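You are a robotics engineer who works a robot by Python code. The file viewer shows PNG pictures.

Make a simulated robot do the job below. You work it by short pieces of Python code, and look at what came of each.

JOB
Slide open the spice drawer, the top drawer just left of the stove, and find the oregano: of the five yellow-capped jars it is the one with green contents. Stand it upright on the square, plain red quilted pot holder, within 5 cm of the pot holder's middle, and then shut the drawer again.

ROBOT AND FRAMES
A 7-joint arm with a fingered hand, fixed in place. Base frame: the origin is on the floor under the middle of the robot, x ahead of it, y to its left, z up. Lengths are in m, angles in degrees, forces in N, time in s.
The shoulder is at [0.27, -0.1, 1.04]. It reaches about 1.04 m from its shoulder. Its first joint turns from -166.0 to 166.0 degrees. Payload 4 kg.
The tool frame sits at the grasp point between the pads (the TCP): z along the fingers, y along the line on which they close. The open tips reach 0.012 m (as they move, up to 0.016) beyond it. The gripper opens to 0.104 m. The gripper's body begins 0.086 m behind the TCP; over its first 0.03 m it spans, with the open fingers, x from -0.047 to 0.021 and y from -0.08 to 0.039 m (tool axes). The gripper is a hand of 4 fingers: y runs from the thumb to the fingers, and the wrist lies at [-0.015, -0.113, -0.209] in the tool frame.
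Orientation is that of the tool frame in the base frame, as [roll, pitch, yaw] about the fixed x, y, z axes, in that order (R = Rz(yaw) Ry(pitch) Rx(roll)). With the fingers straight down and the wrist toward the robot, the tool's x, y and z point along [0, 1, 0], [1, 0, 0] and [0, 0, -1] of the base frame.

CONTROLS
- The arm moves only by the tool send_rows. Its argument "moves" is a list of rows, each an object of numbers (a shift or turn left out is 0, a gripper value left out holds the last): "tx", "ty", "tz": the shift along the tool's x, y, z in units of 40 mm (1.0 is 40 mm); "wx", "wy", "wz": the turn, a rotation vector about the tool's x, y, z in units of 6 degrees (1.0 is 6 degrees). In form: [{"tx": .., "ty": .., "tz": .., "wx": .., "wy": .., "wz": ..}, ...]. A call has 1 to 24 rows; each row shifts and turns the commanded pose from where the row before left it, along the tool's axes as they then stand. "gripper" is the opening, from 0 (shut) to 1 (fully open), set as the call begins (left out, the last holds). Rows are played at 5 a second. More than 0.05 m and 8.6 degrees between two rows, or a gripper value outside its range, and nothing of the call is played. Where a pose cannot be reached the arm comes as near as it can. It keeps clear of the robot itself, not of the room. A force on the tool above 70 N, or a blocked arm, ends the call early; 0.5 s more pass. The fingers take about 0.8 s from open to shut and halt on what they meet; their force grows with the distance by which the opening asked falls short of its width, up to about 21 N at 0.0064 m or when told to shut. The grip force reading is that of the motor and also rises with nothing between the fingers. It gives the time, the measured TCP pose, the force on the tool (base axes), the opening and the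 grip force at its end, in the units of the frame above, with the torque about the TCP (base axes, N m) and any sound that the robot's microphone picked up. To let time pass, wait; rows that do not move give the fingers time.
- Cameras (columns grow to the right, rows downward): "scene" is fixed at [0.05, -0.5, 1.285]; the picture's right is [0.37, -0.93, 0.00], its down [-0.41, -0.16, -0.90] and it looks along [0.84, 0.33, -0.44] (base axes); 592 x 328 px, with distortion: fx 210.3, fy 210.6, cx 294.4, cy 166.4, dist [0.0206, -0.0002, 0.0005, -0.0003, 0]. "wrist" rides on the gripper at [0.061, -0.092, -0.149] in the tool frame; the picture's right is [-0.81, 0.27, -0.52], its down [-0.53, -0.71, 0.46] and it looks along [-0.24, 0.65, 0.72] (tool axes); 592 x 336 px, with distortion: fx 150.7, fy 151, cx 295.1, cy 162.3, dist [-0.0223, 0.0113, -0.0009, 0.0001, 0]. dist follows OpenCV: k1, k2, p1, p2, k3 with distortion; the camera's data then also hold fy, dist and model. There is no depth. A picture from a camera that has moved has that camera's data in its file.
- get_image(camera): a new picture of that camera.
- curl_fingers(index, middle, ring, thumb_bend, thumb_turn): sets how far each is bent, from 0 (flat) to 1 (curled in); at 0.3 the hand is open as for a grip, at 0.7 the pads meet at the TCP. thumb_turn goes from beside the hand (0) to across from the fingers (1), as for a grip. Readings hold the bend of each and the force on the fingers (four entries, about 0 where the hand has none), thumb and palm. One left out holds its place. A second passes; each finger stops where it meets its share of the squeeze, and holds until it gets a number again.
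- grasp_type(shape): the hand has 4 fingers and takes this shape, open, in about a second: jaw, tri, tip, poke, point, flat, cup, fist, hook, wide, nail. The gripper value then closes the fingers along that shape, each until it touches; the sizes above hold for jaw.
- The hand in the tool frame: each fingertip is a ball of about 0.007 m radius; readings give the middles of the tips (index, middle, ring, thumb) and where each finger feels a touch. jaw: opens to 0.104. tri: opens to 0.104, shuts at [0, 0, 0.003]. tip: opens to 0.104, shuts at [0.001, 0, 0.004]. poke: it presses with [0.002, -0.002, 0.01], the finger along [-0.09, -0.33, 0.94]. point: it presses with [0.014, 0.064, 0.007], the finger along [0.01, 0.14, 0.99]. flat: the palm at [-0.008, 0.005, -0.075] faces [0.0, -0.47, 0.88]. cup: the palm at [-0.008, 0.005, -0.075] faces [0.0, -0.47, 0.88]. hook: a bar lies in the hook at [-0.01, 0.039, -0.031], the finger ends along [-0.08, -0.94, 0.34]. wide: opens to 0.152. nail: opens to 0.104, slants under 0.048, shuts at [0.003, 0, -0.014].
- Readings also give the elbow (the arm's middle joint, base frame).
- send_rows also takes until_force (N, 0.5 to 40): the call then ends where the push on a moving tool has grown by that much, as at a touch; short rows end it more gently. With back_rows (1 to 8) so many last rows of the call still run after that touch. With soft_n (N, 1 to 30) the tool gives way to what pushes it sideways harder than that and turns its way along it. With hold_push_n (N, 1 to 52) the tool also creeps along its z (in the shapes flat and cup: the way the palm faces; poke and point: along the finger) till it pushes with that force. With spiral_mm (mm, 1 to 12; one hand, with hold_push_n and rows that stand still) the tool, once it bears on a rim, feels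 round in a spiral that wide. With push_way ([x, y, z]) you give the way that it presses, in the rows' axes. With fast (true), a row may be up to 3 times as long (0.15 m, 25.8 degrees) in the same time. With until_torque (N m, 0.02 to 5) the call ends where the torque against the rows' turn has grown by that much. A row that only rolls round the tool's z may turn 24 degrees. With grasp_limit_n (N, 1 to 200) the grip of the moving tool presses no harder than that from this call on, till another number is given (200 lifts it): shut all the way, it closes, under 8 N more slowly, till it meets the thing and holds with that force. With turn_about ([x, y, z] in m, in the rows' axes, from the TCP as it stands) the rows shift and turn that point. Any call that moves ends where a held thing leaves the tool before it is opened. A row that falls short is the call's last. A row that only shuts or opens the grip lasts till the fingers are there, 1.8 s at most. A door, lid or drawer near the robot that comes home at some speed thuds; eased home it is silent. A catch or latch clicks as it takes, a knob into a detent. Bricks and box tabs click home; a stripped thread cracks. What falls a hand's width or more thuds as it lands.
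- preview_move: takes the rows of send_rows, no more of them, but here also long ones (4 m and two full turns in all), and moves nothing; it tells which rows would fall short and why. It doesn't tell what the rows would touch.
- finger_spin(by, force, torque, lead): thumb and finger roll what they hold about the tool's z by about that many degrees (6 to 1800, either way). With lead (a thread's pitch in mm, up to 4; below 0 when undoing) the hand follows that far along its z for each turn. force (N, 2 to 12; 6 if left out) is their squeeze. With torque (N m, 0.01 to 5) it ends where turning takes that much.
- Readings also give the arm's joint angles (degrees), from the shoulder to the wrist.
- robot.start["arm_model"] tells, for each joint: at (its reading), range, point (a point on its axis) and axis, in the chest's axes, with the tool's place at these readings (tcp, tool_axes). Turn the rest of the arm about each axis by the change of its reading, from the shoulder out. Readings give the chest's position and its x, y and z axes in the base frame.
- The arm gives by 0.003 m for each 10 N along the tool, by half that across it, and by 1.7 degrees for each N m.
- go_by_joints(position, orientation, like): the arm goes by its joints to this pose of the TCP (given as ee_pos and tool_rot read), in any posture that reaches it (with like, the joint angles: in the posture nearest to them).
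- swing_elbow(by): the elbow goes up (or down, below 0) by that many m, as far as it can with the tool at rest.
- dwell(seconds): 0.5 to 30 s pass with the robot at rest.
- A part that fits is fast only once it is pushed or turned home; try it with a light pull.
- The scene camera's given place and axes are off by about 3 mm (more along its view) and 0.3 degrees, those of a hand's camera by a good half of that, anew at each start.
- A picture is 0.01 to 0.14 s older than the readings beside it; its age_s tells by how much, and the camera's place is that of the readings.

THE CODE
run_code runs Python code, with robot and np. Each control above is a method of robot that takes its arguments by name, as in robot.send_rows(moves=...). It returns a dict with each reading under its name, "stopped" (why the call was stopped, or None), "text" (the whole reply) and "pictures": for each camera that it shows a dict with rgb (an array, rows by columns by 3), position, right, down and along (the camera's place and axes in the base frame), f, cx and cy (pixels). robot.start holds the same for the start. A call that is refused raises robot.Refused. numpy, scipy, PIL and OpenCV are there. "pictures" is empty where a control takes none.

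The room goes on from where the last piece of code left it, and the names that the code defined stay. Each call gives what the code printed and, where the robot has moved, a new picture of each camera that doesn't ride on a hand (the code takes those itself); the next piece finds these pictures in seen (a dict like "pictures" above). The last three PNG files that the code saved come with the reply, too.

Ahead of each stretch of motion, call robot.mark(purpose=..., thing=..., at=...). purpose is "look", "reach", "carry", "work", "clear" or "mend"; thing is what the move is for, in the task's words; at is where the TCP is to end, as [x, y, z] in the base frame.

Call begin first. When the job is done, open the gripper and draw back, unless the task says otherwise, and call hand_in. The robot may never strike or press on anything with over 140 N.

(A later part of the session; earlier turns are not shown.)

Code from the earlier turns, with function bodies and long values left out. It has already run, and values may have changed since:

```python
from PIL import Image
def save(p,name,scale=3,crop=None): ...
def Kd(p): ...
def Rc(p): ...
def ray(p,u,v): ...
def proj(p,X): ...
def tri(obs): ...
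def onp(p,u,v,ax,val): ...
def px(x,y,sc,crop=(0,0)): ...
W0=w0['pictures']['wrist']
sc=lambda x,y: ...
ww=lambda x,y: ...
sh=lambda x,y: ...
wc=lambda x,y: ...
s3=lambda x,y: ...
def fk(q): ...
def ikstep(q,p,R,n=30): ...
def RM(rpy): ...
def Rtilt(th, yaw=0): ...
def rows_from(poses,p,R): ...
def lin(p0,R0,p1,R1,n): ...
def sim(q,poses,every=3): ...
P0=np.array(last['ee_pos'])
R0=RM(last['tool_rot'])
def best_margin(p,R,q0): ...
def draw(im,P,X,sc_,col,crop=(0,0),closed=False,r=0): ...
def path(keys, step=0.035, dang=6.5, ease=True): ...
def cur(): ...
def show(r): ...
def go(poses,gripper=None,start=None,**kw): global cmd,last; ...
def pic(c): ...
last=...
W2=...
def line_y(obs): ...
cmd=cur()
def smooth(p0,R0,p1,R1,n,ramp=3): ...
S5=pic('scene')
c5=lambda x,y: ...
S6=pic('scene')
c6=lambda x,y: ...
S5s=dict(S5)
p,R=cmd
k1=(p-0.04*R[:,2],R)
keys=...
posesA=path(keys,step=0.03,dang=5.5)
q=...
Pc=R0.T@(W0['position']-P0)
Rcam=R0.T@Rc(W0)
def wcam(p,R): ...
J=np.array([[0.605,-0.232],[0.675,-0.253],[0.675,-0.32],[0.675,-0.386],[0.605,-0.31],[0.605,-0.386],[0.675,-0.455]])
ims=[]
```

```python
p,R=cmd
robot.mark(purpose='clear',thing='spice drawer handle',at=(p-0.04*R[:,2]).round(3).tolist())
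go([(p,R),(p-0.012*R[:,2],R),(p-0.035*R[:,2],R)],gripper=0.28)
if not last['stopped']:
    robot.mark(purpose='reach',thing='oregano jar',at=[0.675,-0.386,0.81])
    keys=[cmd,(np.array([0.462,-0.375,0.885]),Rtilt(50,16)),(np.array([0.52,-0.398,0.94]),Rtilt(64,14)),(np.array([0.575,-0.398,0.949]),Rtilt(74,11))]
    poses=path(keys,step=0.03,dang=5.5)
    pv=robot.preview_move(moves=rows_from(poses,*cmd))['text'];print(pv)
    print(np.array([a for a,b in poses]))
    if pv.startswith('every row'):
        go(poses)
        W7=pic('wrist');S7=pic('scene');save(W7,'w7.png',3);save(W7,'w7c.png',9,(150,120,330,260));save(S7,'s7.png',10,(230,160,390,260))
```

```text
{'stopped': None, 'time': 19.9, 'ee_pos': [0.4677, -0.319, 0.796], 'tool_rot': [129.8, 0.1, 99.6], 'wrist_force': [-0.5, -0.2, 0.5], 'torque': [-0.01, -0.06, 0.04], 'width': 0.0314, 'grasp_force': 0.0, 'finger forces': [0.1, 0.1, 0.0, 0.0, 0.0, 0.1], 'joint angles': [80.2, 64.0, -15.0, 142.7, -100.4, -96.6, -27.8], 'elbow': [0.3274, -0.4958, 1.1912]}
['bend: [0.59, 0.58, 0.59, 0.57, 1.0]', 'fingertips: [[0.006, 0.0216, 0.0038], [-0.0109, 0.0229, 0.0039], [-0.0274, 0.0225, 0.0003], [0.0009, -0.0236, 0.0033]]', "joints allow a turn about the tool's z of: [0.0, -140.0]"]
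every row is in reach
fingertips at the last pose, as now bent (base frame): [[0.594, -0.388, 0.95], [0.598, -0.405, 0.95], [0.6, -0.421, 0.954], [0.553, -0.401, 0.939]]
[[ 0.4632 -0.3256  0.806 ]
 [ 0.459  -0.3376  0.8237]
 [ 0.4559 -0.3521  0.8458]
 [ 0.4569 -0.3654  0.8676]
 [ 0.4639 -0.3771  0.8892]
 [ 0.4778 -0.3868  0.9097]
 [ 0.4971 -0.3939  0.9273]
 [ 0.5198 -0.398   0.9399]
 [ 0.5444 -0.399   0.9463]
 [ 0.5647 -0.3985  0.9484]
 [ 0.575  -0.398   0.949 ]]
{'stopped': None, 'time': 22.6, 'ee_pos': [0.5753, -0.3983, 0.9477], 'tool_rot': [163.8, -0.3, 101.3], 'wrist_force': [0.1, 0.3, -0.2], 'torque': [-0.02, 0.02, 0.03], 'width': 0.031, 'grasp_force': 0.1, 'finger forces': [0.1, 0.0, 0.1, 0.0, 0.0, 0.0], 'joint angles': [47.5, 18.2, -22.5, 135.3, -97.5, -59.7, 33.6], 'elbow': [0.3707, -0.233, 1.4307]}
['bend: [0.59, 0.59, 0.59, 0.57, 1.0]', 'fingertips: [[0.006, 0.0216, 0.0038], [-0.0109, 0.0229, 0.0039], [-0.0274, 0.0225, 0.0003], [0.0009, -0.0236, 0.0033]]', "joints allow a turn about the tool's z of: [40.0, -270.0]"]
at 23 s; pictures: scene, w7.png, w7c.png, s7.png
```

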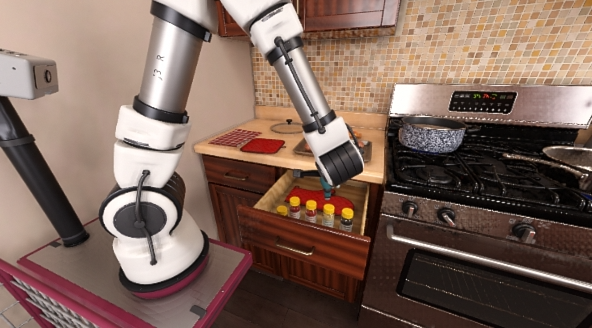

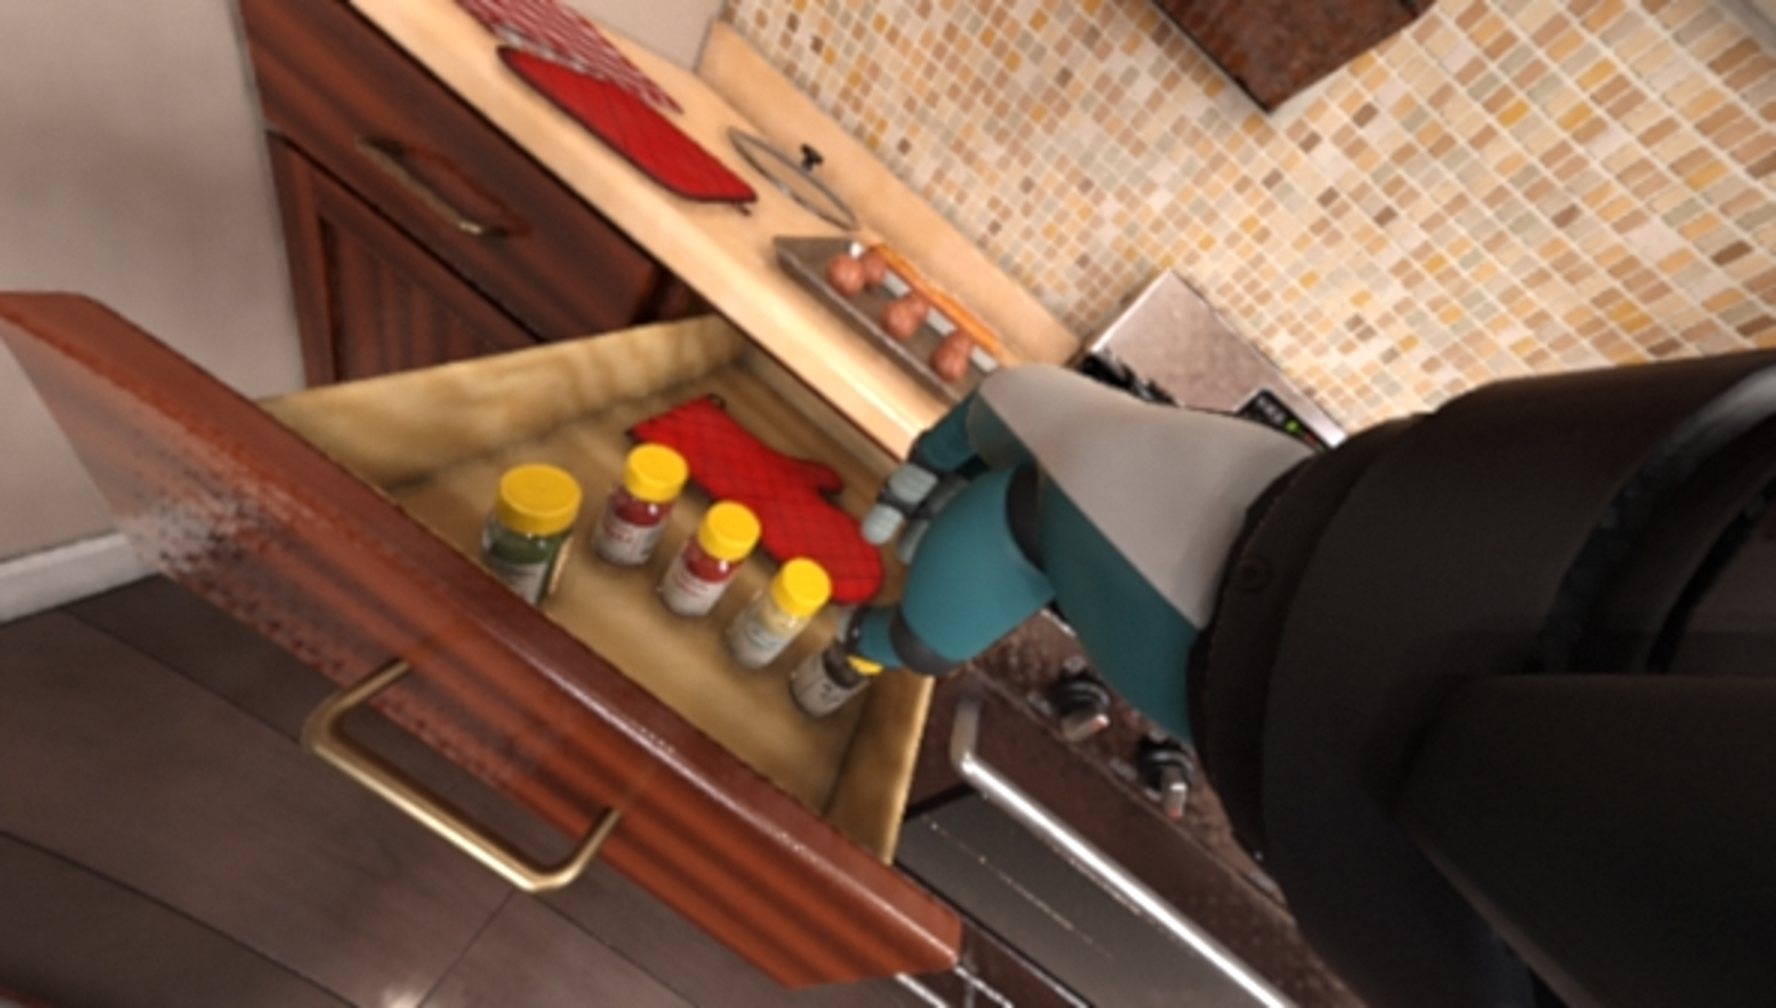

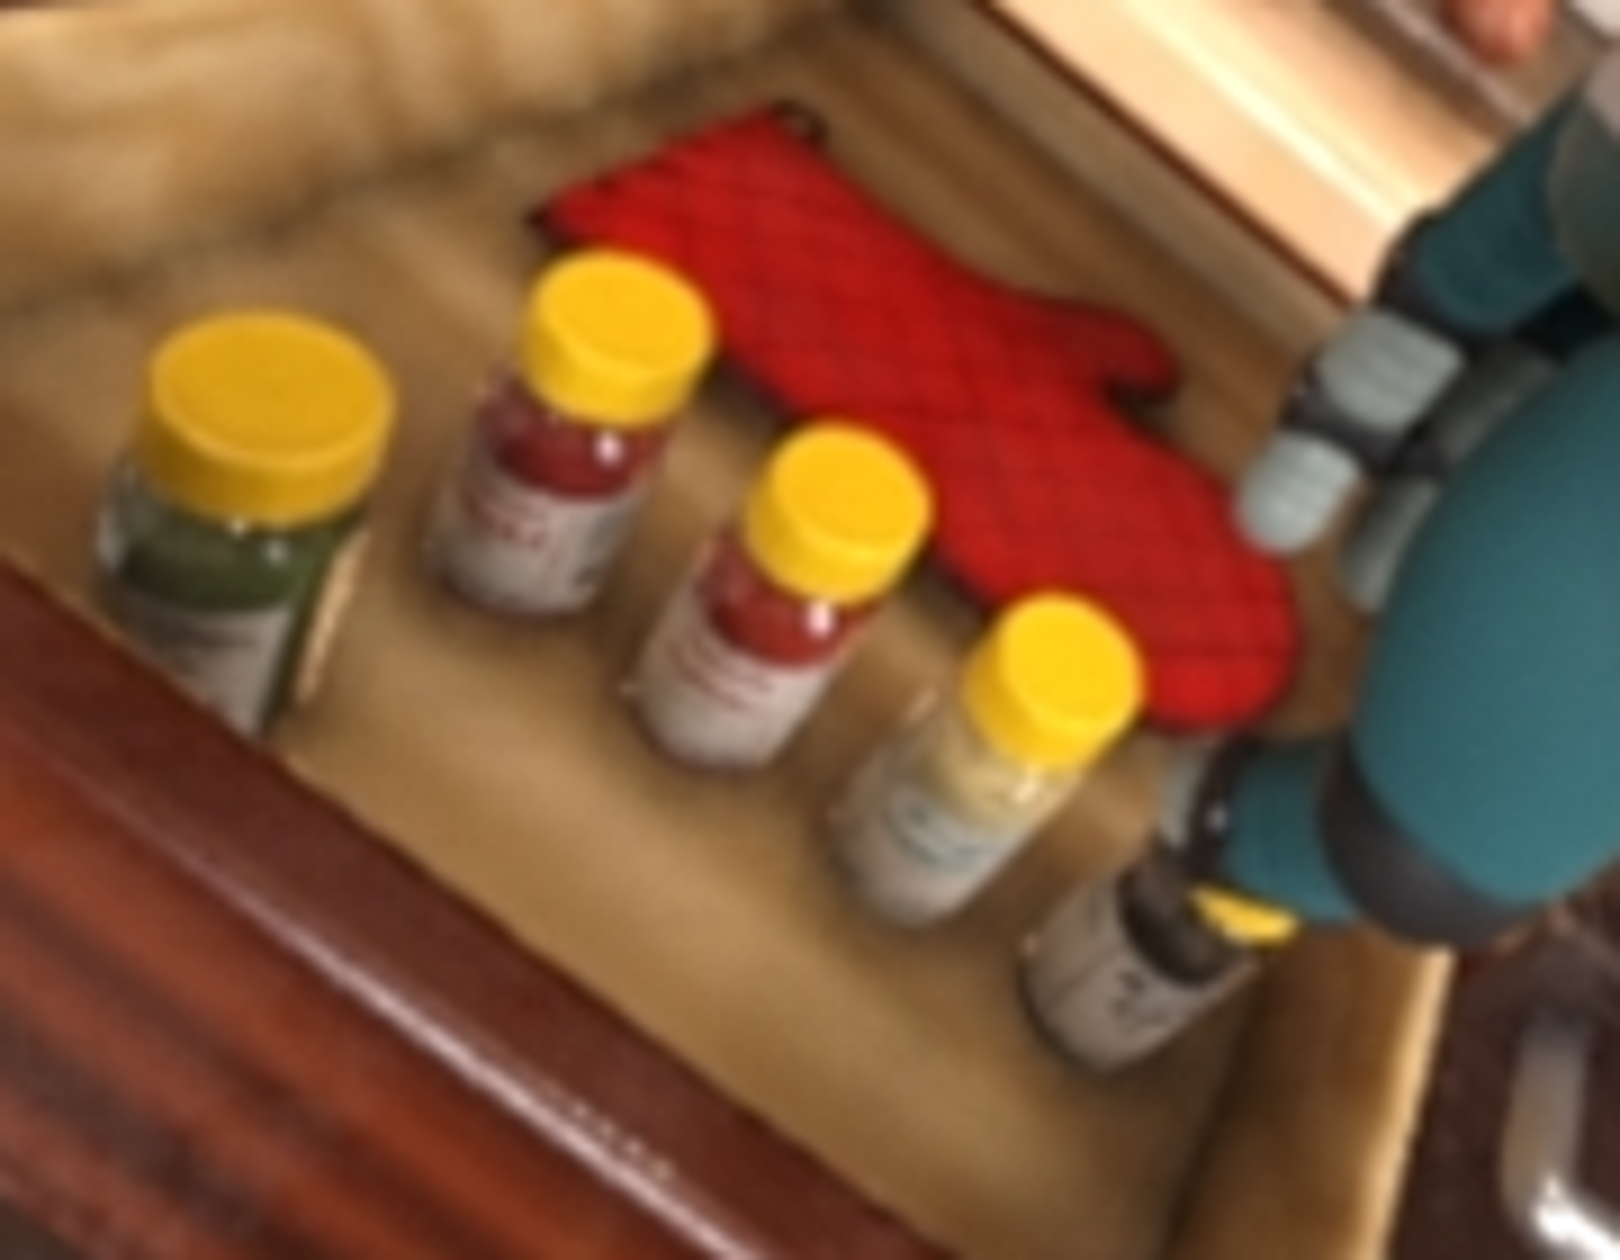

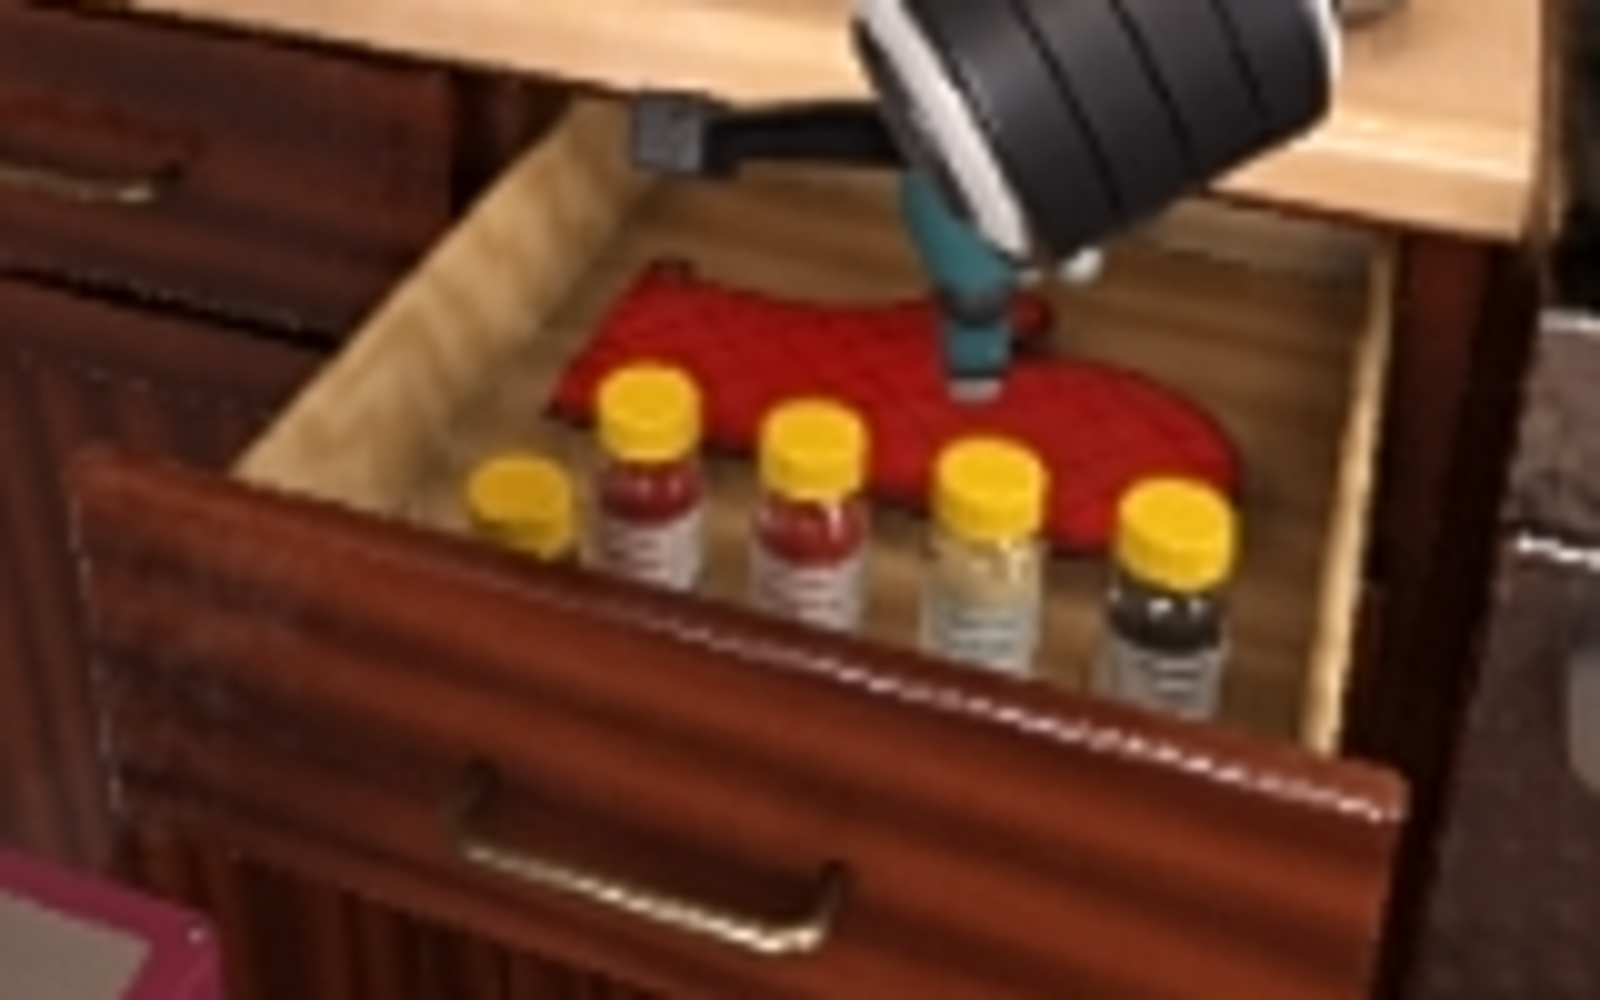

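```python
w7=lambda x,y:px(x,y,9,(150,120));s7=lambda x,y:px(x,y,10,(230,160))
for nm,a,b in (('oregano',(271,389),(520,482)),('red1',(622,316),(648,392)),('red2',(848,491),(813,430)),('beige',(1068,666),(991,467))):
    print(nm,tri([(W7,*w7(*a)),(S7,*s7(*b))]))
for z in (0.815,0.82,0.825):
    c=onp(W7,*w7(271,389),2,z)
    print(z,c,[round(np.linalg.norm(onp(W7,*w7(*a),2,z)-c),4) for a in ((150,378),(395,405),(262,312),(285,466))])
print('front inner top',onp(W7,*s3(600,648),2,0.854),onp(W7,*s3(90,293),2,0.854),onp(W7,*s3(958,922),2,0.854))
print('left wall top',tri([(W7,*s3(257,401)),(S7,*s7(232,472))]), [onp(W7,*s3(500,350),2,z) for z in (0.82,0.83,0.84)],[onp(S7,*s7(420,268),2,z) for z in (0.82,0.83,0.84)])
print('mitt corner',tri([(W7,*w7(530,215)),(S7,*s7(547,412))]))
print('handle feet',onp(W7,*s3(403,667),2,0.775),onp(W7,*s3(615,815),2,0.775),'bar',onp(W7,*s3(425,815),2,0.775))
im=np.array(Image.fromarray(W7['rgb']).crop((150,120,330,260)).resize((180*9,140*9),Image.BICUBIC))
a=np.linspace(0,2*np.pi,40)
def cyl(im,P,c,prof,sc_,crop,col=(0,255,255)):
    for z,r in prof: draw(im,P,np.c_[c[0]+r*np.cos(a),c[1]+r*np.sin(a),0*a+z],sc_,col,crop)
for uv in ((271,389),(848,491)):
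    c=onp(W7,*w7(*uv),2,0.82);cyl(im,W7,c,[(0.82,0.0215),(0.80,0.0215),(0.78,0.024),(0.71,0.024)],9,(150,120))
Image.fromarray(im).save('ov.png')
```

```text
oregano (array([ 0.5951, -0.2363,  0.8293]), [0.0008, 0.0008])
red1 (array([ 0.6635, -0.2574,  0.8285]), [0.0012, 0.0012])
red2 (array([ 0.673 , -0.3198,  0.8204]), [0.0012, 0.0012])
beige (array([ 0.6717, -0.3872,  0.8221]), [0.0016, 0.0016])
0.815 [ 0.6048 -0.2276  0.815 ] [np.float64(0.0182), np.float64(0.0206), np.float64(0.0201), np.float64(0.0188)]
0.82 [ 0.6015 -0.2303  0.82  ] [np.float64(0.0178), np.float64(0.0202), np.float64(0.0197), np.float64(0.0185)]
0.825 [ 0.5982 -0.233   0.825 ] [np.float64(0.0175), np.float64(0.0198), np.float64(0.0193), np.float64(0.0181)]
front inner top [ 0.537  -0.3268  0.854 ] [ 0.5359 -0.1038  0.854 ] [ 0.5331 -0.5292  0.854 ]
left wall top (array([ 0.5392, -0.1572,  0.849 ]), [0.0014, 0.0014]) [array([ 0.6651, -0.1257,  0.82  ]), array([ 0.6559, -0.1353,  0.83  ]), array([ 0.6467, -0.145 ,  0.84  ])] [array([ 0.724 , -0.1314,  0.82  ]), array([ 0.7095, -0.1393,  0.83  ]), array([ 0.695 , -0.1473,  0.84  ])]
mitt corner (array([ 0.7673, -0.1671,  0.7287]), [0.0018, 0.0018])
handle feet [ 0.5169 -0.2575  0.775 ] [ 0.5171 -0.3786  0.775 ] bar [ 0.4835 -0.3156  0.775 ]
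at 23 s; pictures: ov.png
```

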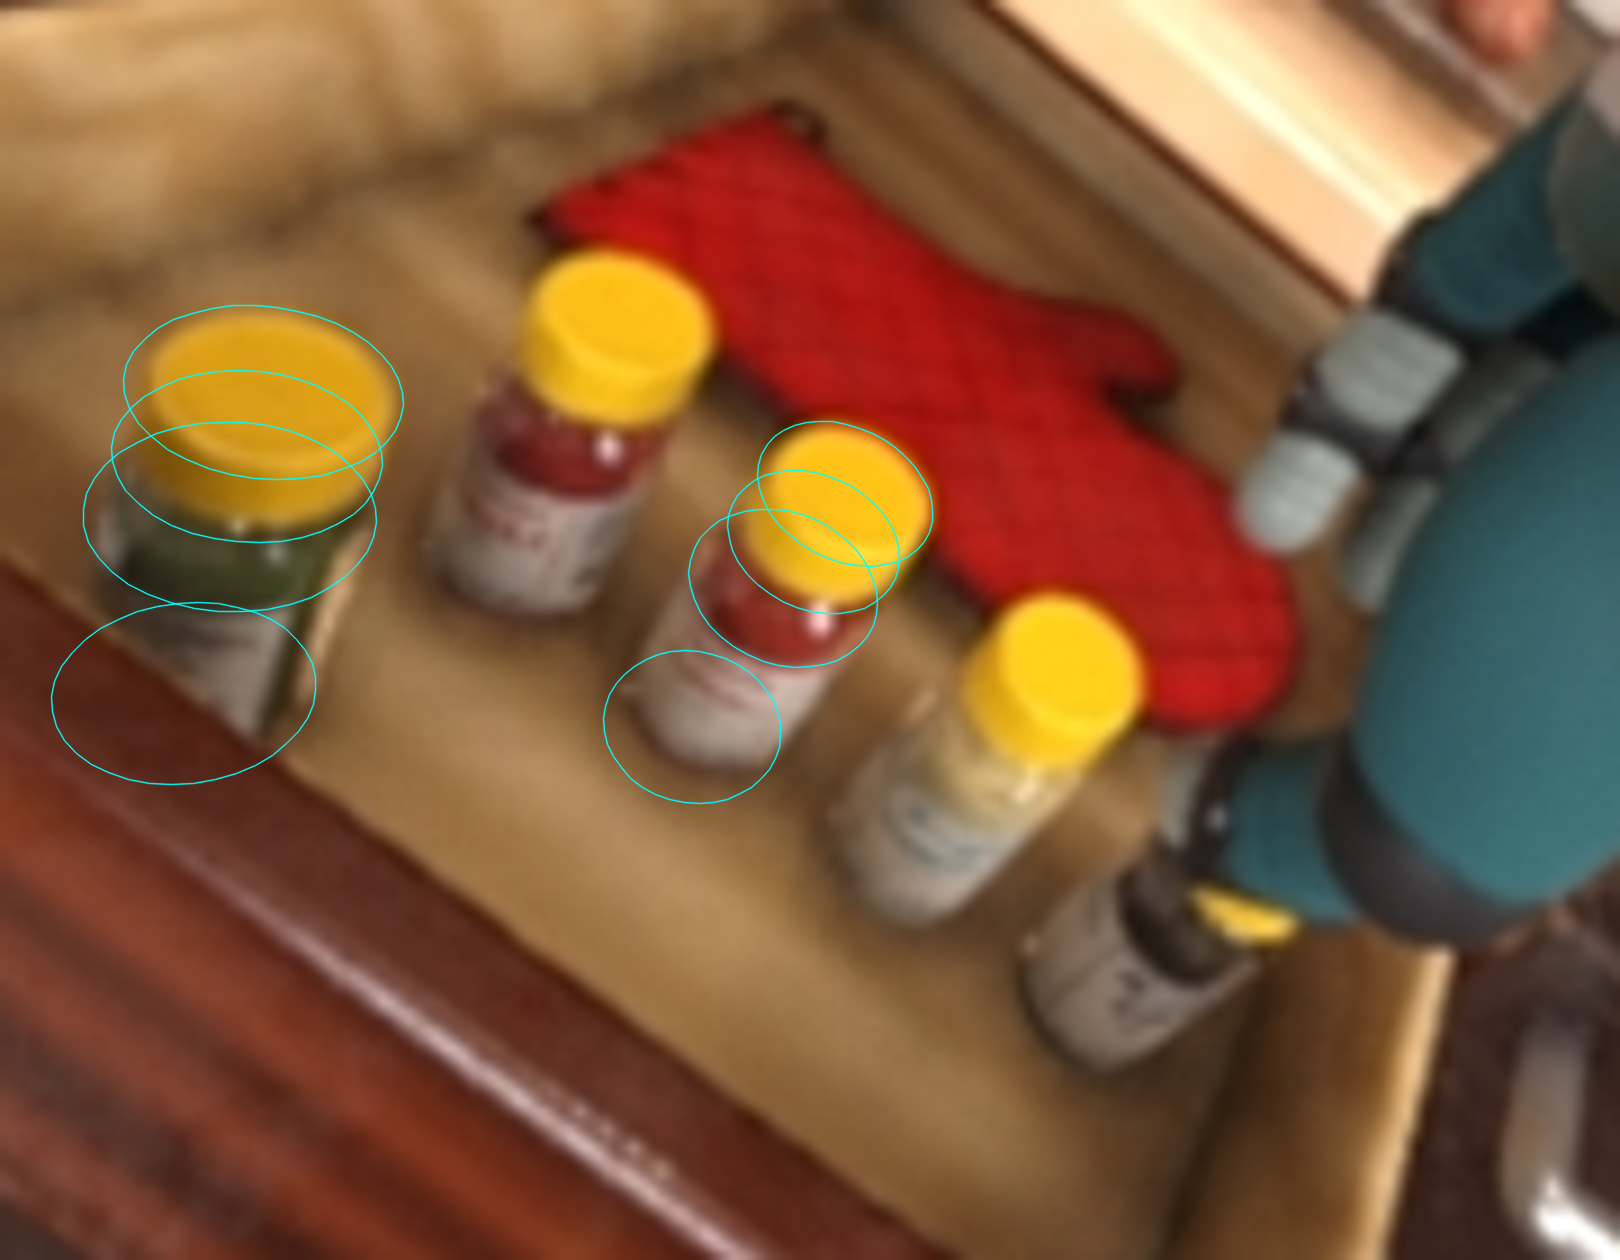

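```python
JO=np.array([0.597,-0.234]);Rj=Rtilt(90,60)
ab=np.array([*JO,0.875])
keys=[cmd,(np.array([0.595,-0.305,0.935]),Rtilt(84,40)),(np.array([0.597,-0.248,0.905]),Rtilt(89,56)),(ab,Rj)]
posesB=path(keys,step=0.03,dang=6.5);print(len(posesB))
q=sim(np.array(last['joint angles']),posesB,1)
more=lin(ab,Rj,np.array([*JO,0.818]),Rj,1)+lin(np.array([*JO,0.818]),Rj,np.array([*JO,1.0]),Rj,3)+lin(np.array([*JO,1.0]),Rj,np.array([0.918,0.008,1.06]),Rtilt(90,20),5)
sim(q,more,1)
print(robot.preview_move(moves=rows_from(posesB+more,*cmd))['text'])
```

```text
11
[ 0.5769 -0.3916  0.9483] [ 47.  18. -22. 135. -99. -59.  34.] 0.0 elb [ 0.37 -0.23  1.43] wr [ 0.42 -0.44  1.12]
[ 0.5807 -0.3788  0.9469] [  45.   18.  -22.  135. -102.  -59.   34.] 0.0 elb [ 0.38 -0.23  1.43] wr [ 0.43 -0.44  1.12]
[ 0.5851 -0.3624  0.945 ] [  44.   18.  -21.  134. -106.  -58.   35.] 0.0 elb [ 0.38 -0.22  1.43] wr [ 0.45 -0.43  1.13]
[ 0.5891 -0.3452  0.9425] [  42.   17.  -20.  134. -110.  -58.   36.] 0.0 elb [ 0.38 -0.22  1.43] wr [ 0.47 -0.43  1.13]
[ 0.5924 -0.3267  0.9394] [  39.   17.  -19.  133. -113.  -57.   36.] 0.0 elb [ 0.39 -0.21  1.43] wr [ 0.48 -0.42  1.13]
[ 0.5949 -0.3066  0.9354] [  37.   17.  -18.  134. -117.  -56.   37.] 0.0 elb [ 0.39 -0.21  1.43] wr [ 0.5  -0.4   1.13]
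[ 0.5963 -0.2851  0.9299] [  35.   17.  -16.  134. -119.  -55.   36.] 0.0 elb [ 0.39 -0.2   1.44] wr [ 0.52 -0.39  1.13]
[ 0.5969 -0.2644  0.9205] [  33.   17.  -15.  135. -121.  -54.   35.] 0.0 elb [ 0.4  -0.2   1.43] wr [ 0.53 -0.37  1.12]
[ 0.597  -0.2475  0.9043] [  31.   18.  -13.  136. -122.  -52.   33.] 0.0 elb [ 0.41 -0.2   1.43] wr [ 0.54 -0.35  1.11]
[ 0.597  -0.238   0.8854] [  30.   21.  -12.  136. -121.  -50.   30.] 0.0 elb [ 0.43 -0.2   1.42] wr [ 0.55 -0.34  1.09]
[ 0.597 -0.234  0.875] [  30.   22.  -12.  137. -120.  -49.   28.] 0.0 elb [ 0.44 -0.21  1.42] wr [ 0.55 -0.34  1.08]
[ 0.597 -0.234  0.818] [  32.   31.   -9.  137. -112.  -45.   17.] 0.0 elb [ 0.48 -0.24  1.38] wr [ 0.55 -0.34  1.03]
[ 0.597  -0.234   0.8787] [  30.   22.  -12.  137. -121.  -49.   28.] 0.0 elb [ 0.43 -0.2   1.42] wr [ 0.55 -0.34  1.09]
[ 0.597  -0.234   0.9393] [  28.   13.  -14.  134. -129.  -54.   40.] 0.0 elb [ 0.39 -0.17  1.44] wr [ 0.55 -0.34  1.15]
[ 0.597 -0.234  1.   ] [  26.    6.  -15.  131. -135.  -60.   50.] 0.0 elb [ 0.34 -0.15  1.46] wr [ 0.55 -0.34  1.21]
[ 0.6612 -0.1856  1.012 ] [  19.    6.  -10.  129. -129.  -52.   64.] 0.0 elb [ 0.35 -0.14  1.46] wr [ 0.6  -0.28  1.22]
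[ 0.7254 -0.1372  1.024 ] [  13.    8.   -6.  124. -127.  -43.   79.] 0.0 elb [ 0.36 -0.13  1.45] wr [ 0.65 -0.23  1.23]
[ 0.7896 -0.0888  1.036 ] [   6.   11.   -3.  117. -129.  -34.   97.] 0.0 elb [ 0.39 -0.12  1.45] wr [ 0.71 -0.17  1.25]
[ 0.8538 -0.0404  1.048 ] [  -3.   16.   -5.  108. -139.  -28.  119.] 0.0 elb [ 0.43 -0.1   1.44] wr [ 0.76 -0.11  1.26]
[0.918 0.008 1.06 ] [ -15.   23.  -12.   96. -151.  -28.  143.] 0.0 elb [ 0.47 -0.06  1.41] wr [ 0.82 -0.04  1.27]
every row is in reach
fingertips at the last pose, as now bent (base frame): [[0.933, 0.022, 1.056], [0.94, 0.006, 1.056], [0.945, -0.009, 1.06], [0.893, 0.002, 1.057]]
at 23 s; pictures: scene
```

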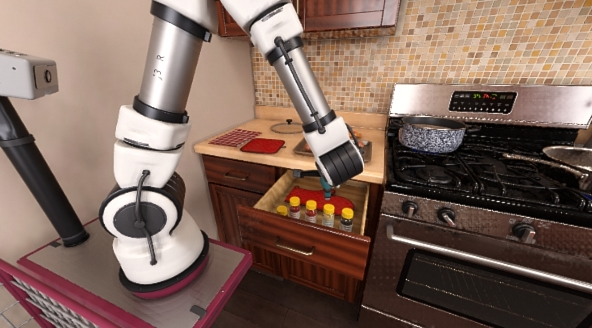

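```python
robot.mark(purpose='reach',thing='oregano jar',at=[0.597,-0.234,0.818])
last=robot.grasp_type(shape='tri');show(last)
go(posesB,gripper=0.66)
W8=pic('wrist');S8=pic('scene');save(W8,'w8.png',3);save(W8,'w8c.png',10,(200,130,360,270));save(S8,'s8.png',10,(230,140,390,260))
```

```text
{'stopped': None, 'time': 23.5, 'ee_pos': [0.5751, -0.3982, 0.9477], 'tool_rot': [163.7, -0.2, 101.2], 'wrist_force': [0.4, 0.1, -0.8], 'torque': [-0.03, 0.02, 0.0], 'width': 0.099, 'grasp_force': 0.0, 'finger forces': [0.0, 0.1, 0.1, 0.0, 0.1, 0.0], 'joint angles': [47.6, 18.2, -22.5, 135.4, -97.4, -59.8, 33.4], 'elbow': [0.3707, -0.233, 1.4307]}
['bend: [0.31, 0.31, 0.92, 0.33, 0.97]', 'fingertips: [[0.0079, 0.0582, 0.0028], [-0.0085, 0.0583, 0.0048], [-0.0252, -0.0072, -0.0512], [0.0001, -0.0582, 0.0018]]']
{'stopped': None, 'time': 26.2, 'ee_pos': [0.5957, -0.2318, 0.874], 'tool_rot': [179.9, 0.1, 150.2], 'wrist_force': [-0.5, -1.1, 0.0], 'torque': [0.03, -0.03, 0.01], 'width': 0.0686, 'grasp_force': 0.0, 'finger forces': [0.0, 0.1, 0.0, 0.0, 0.1, 0.0], 'joint angles': [29.6, 21.8, -12.1, 137.1, -120.2, -49.0, 27.1], 'elbow': [0.4339, -0.2017, 1.4209]}
['bend: [0.44, 0.43, 0.95, 0.44, 0.99]', 'fingertips: [[0.0078, 0.0412, 0.0042], [-0.0086, 0.0419, 0.0038], [-0.0251, -0.0069, -0.0549], [0.0004, -0.0426, 0.003]]', "joints allow a turn about the tool's z of: [30.0, -210.0]"]
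at 26 s; pictures: scene, w8.png, w8c.png, s8.png
```

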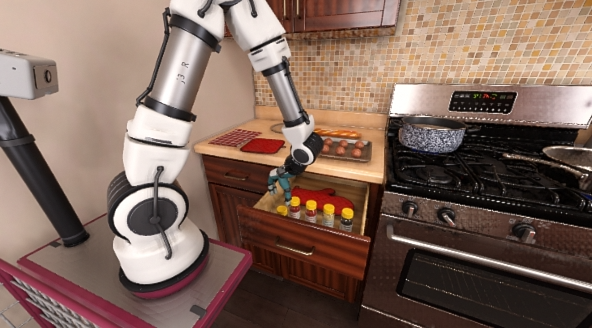

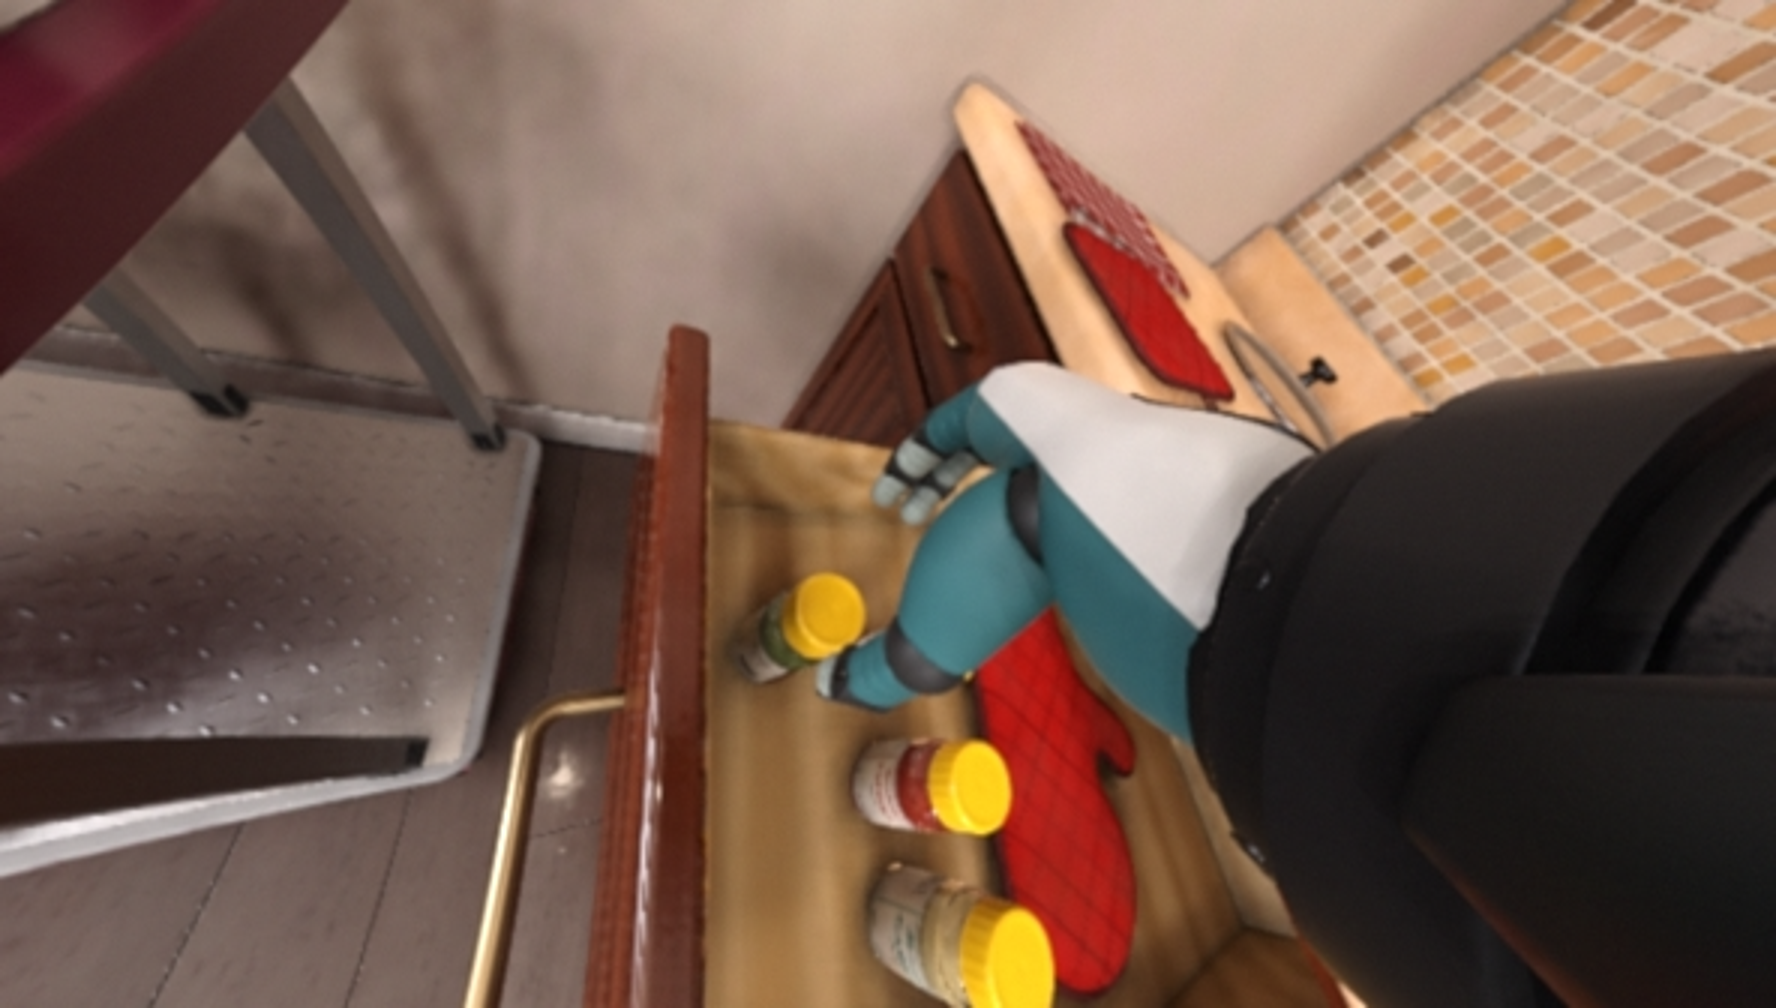

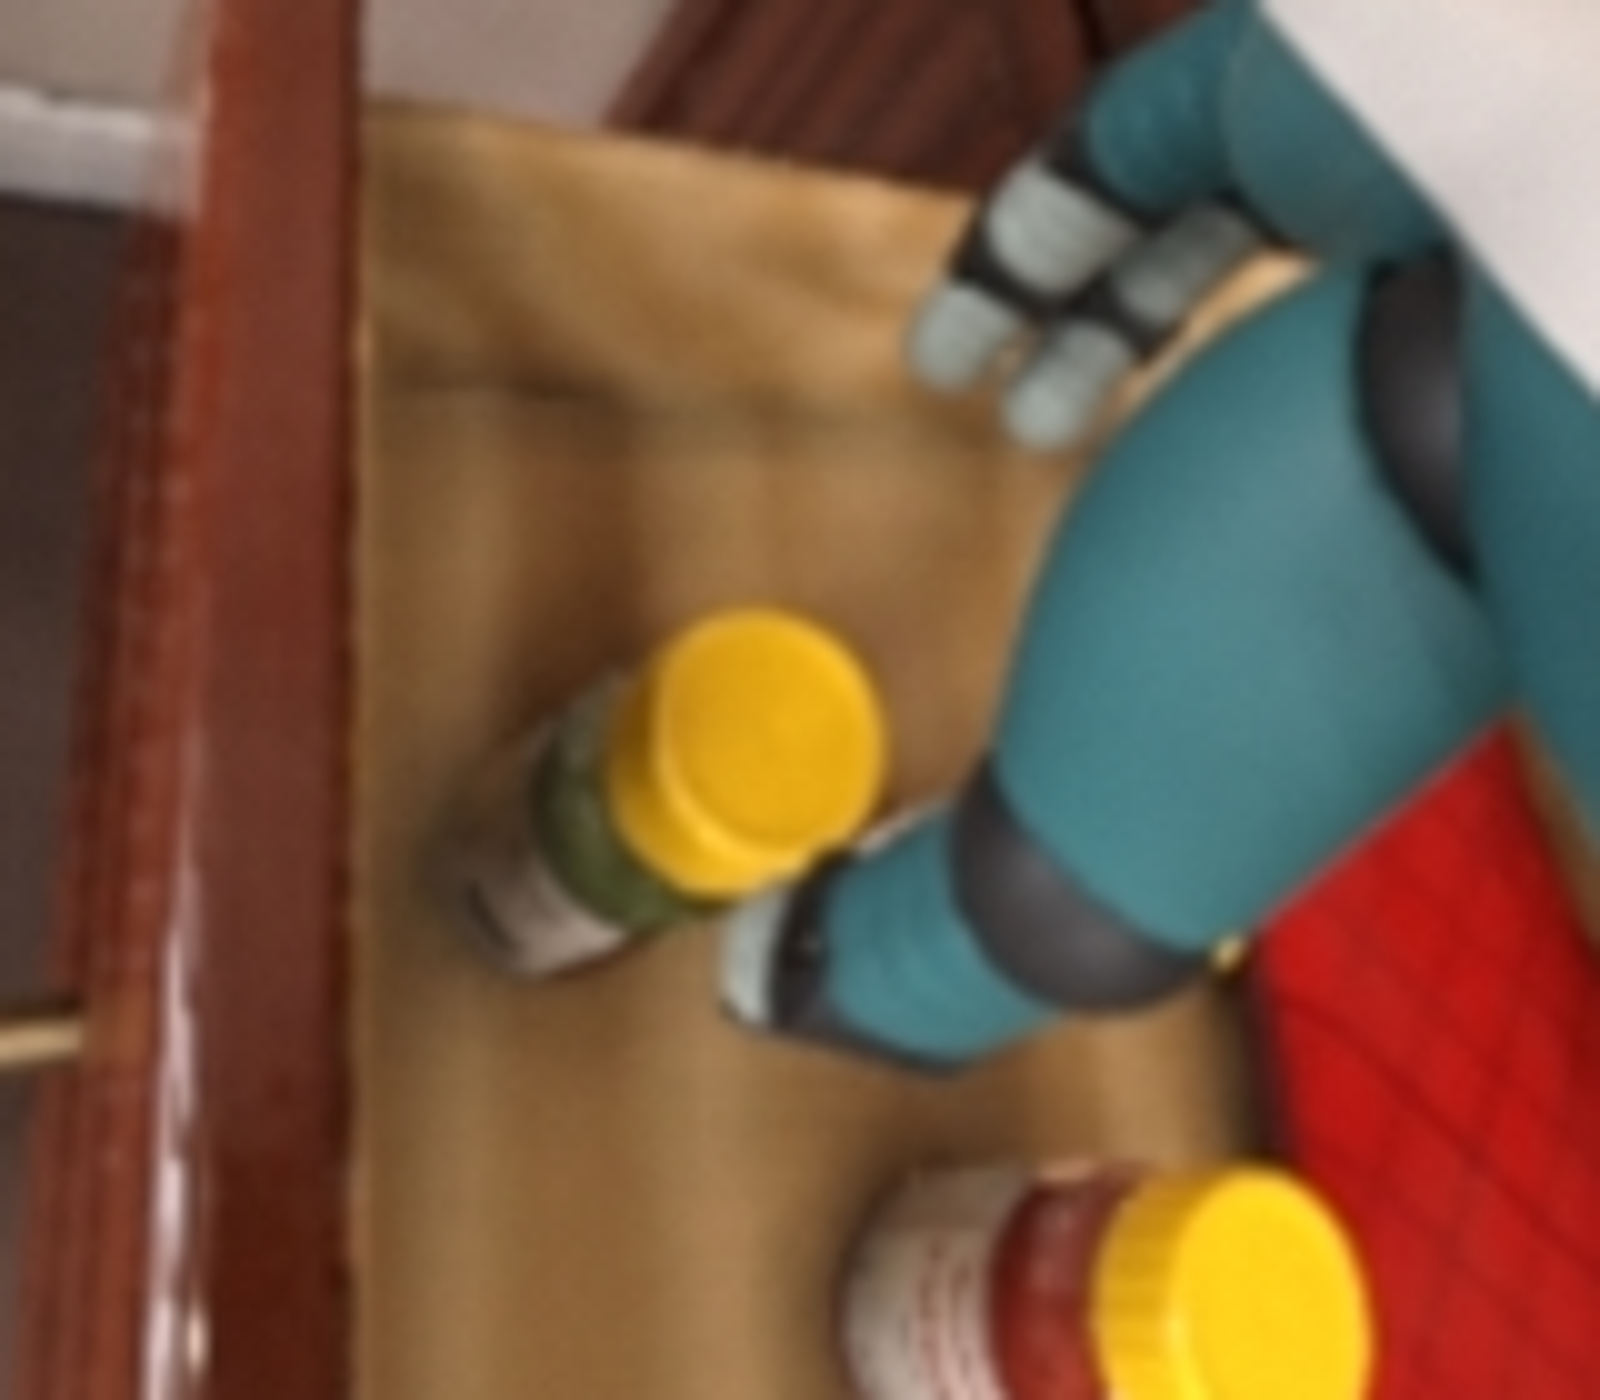

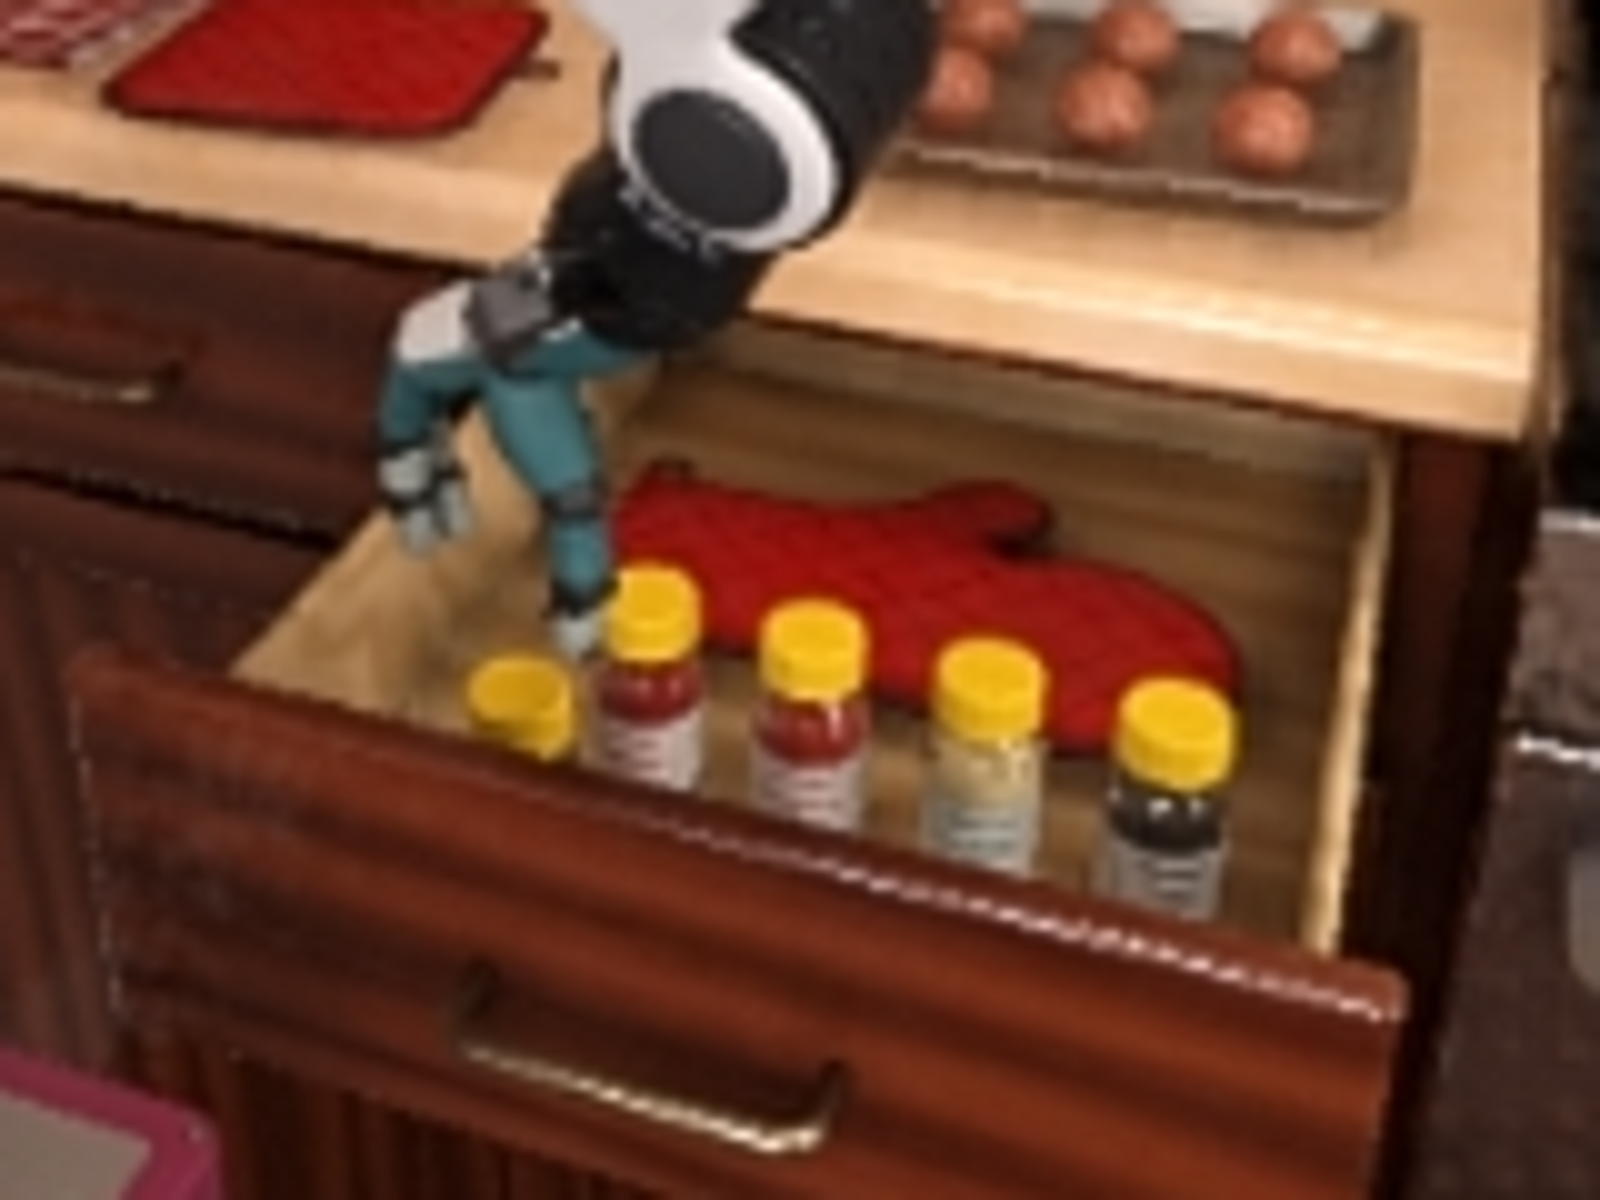

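```python
w8=lambda x,y:px(x,y,10,(200,130))
print(tri([(W7,*w7(271,389)),(W8,*w8(770,735))]),tri([(W7,*w7(271,389)),(W8,*w8(770,735)),(S7,*s7(520,482))]),tri([(W8,*w8(770,735)),(S7,*s7(520,482))]))
print('red2',tri([(W7,*w7(848,491)),(W8,*w8(1270,1320)),(S7,*s7(813,430))]))
im=np.array(Image.fromarray(W8['rgb']).crop((200,130,360,270)).resize((1600,1400),Image.BICUBIC))
c=onp(W8,*w8(770,735),2,0.824);print(c)
cyl(im,W8,c,[(0.824,0.019),(0.806,0.019),(0.785,0.0215),(0.724,0.0215)],10,(200,130))
p,R=cur();draw(im,W8,np.array(last['fingertips'])@R.T+p,10,(255,0,0),(200,130),r=40)
Image.fromarray(im).save('ov.png')
```

```text
(array([ 0.5954, -0.2352,  0.829 ]), [0.0001, 0.0001]) (array([ 0.5959, -0.2355,  0.8283]), [0.0006, 0.0006, 0.0011]) (array([ 0.5964, -0.2355,  0.8275]), [0.0008, 0.0008])
red2 (array([ 0.6672, -0.3212,  0.8251]), [0.0015, 0.0006, 0.0013])
[ 0.5979 -0.2339  0.824 ]
at 26 s; pictures: ov.png
```

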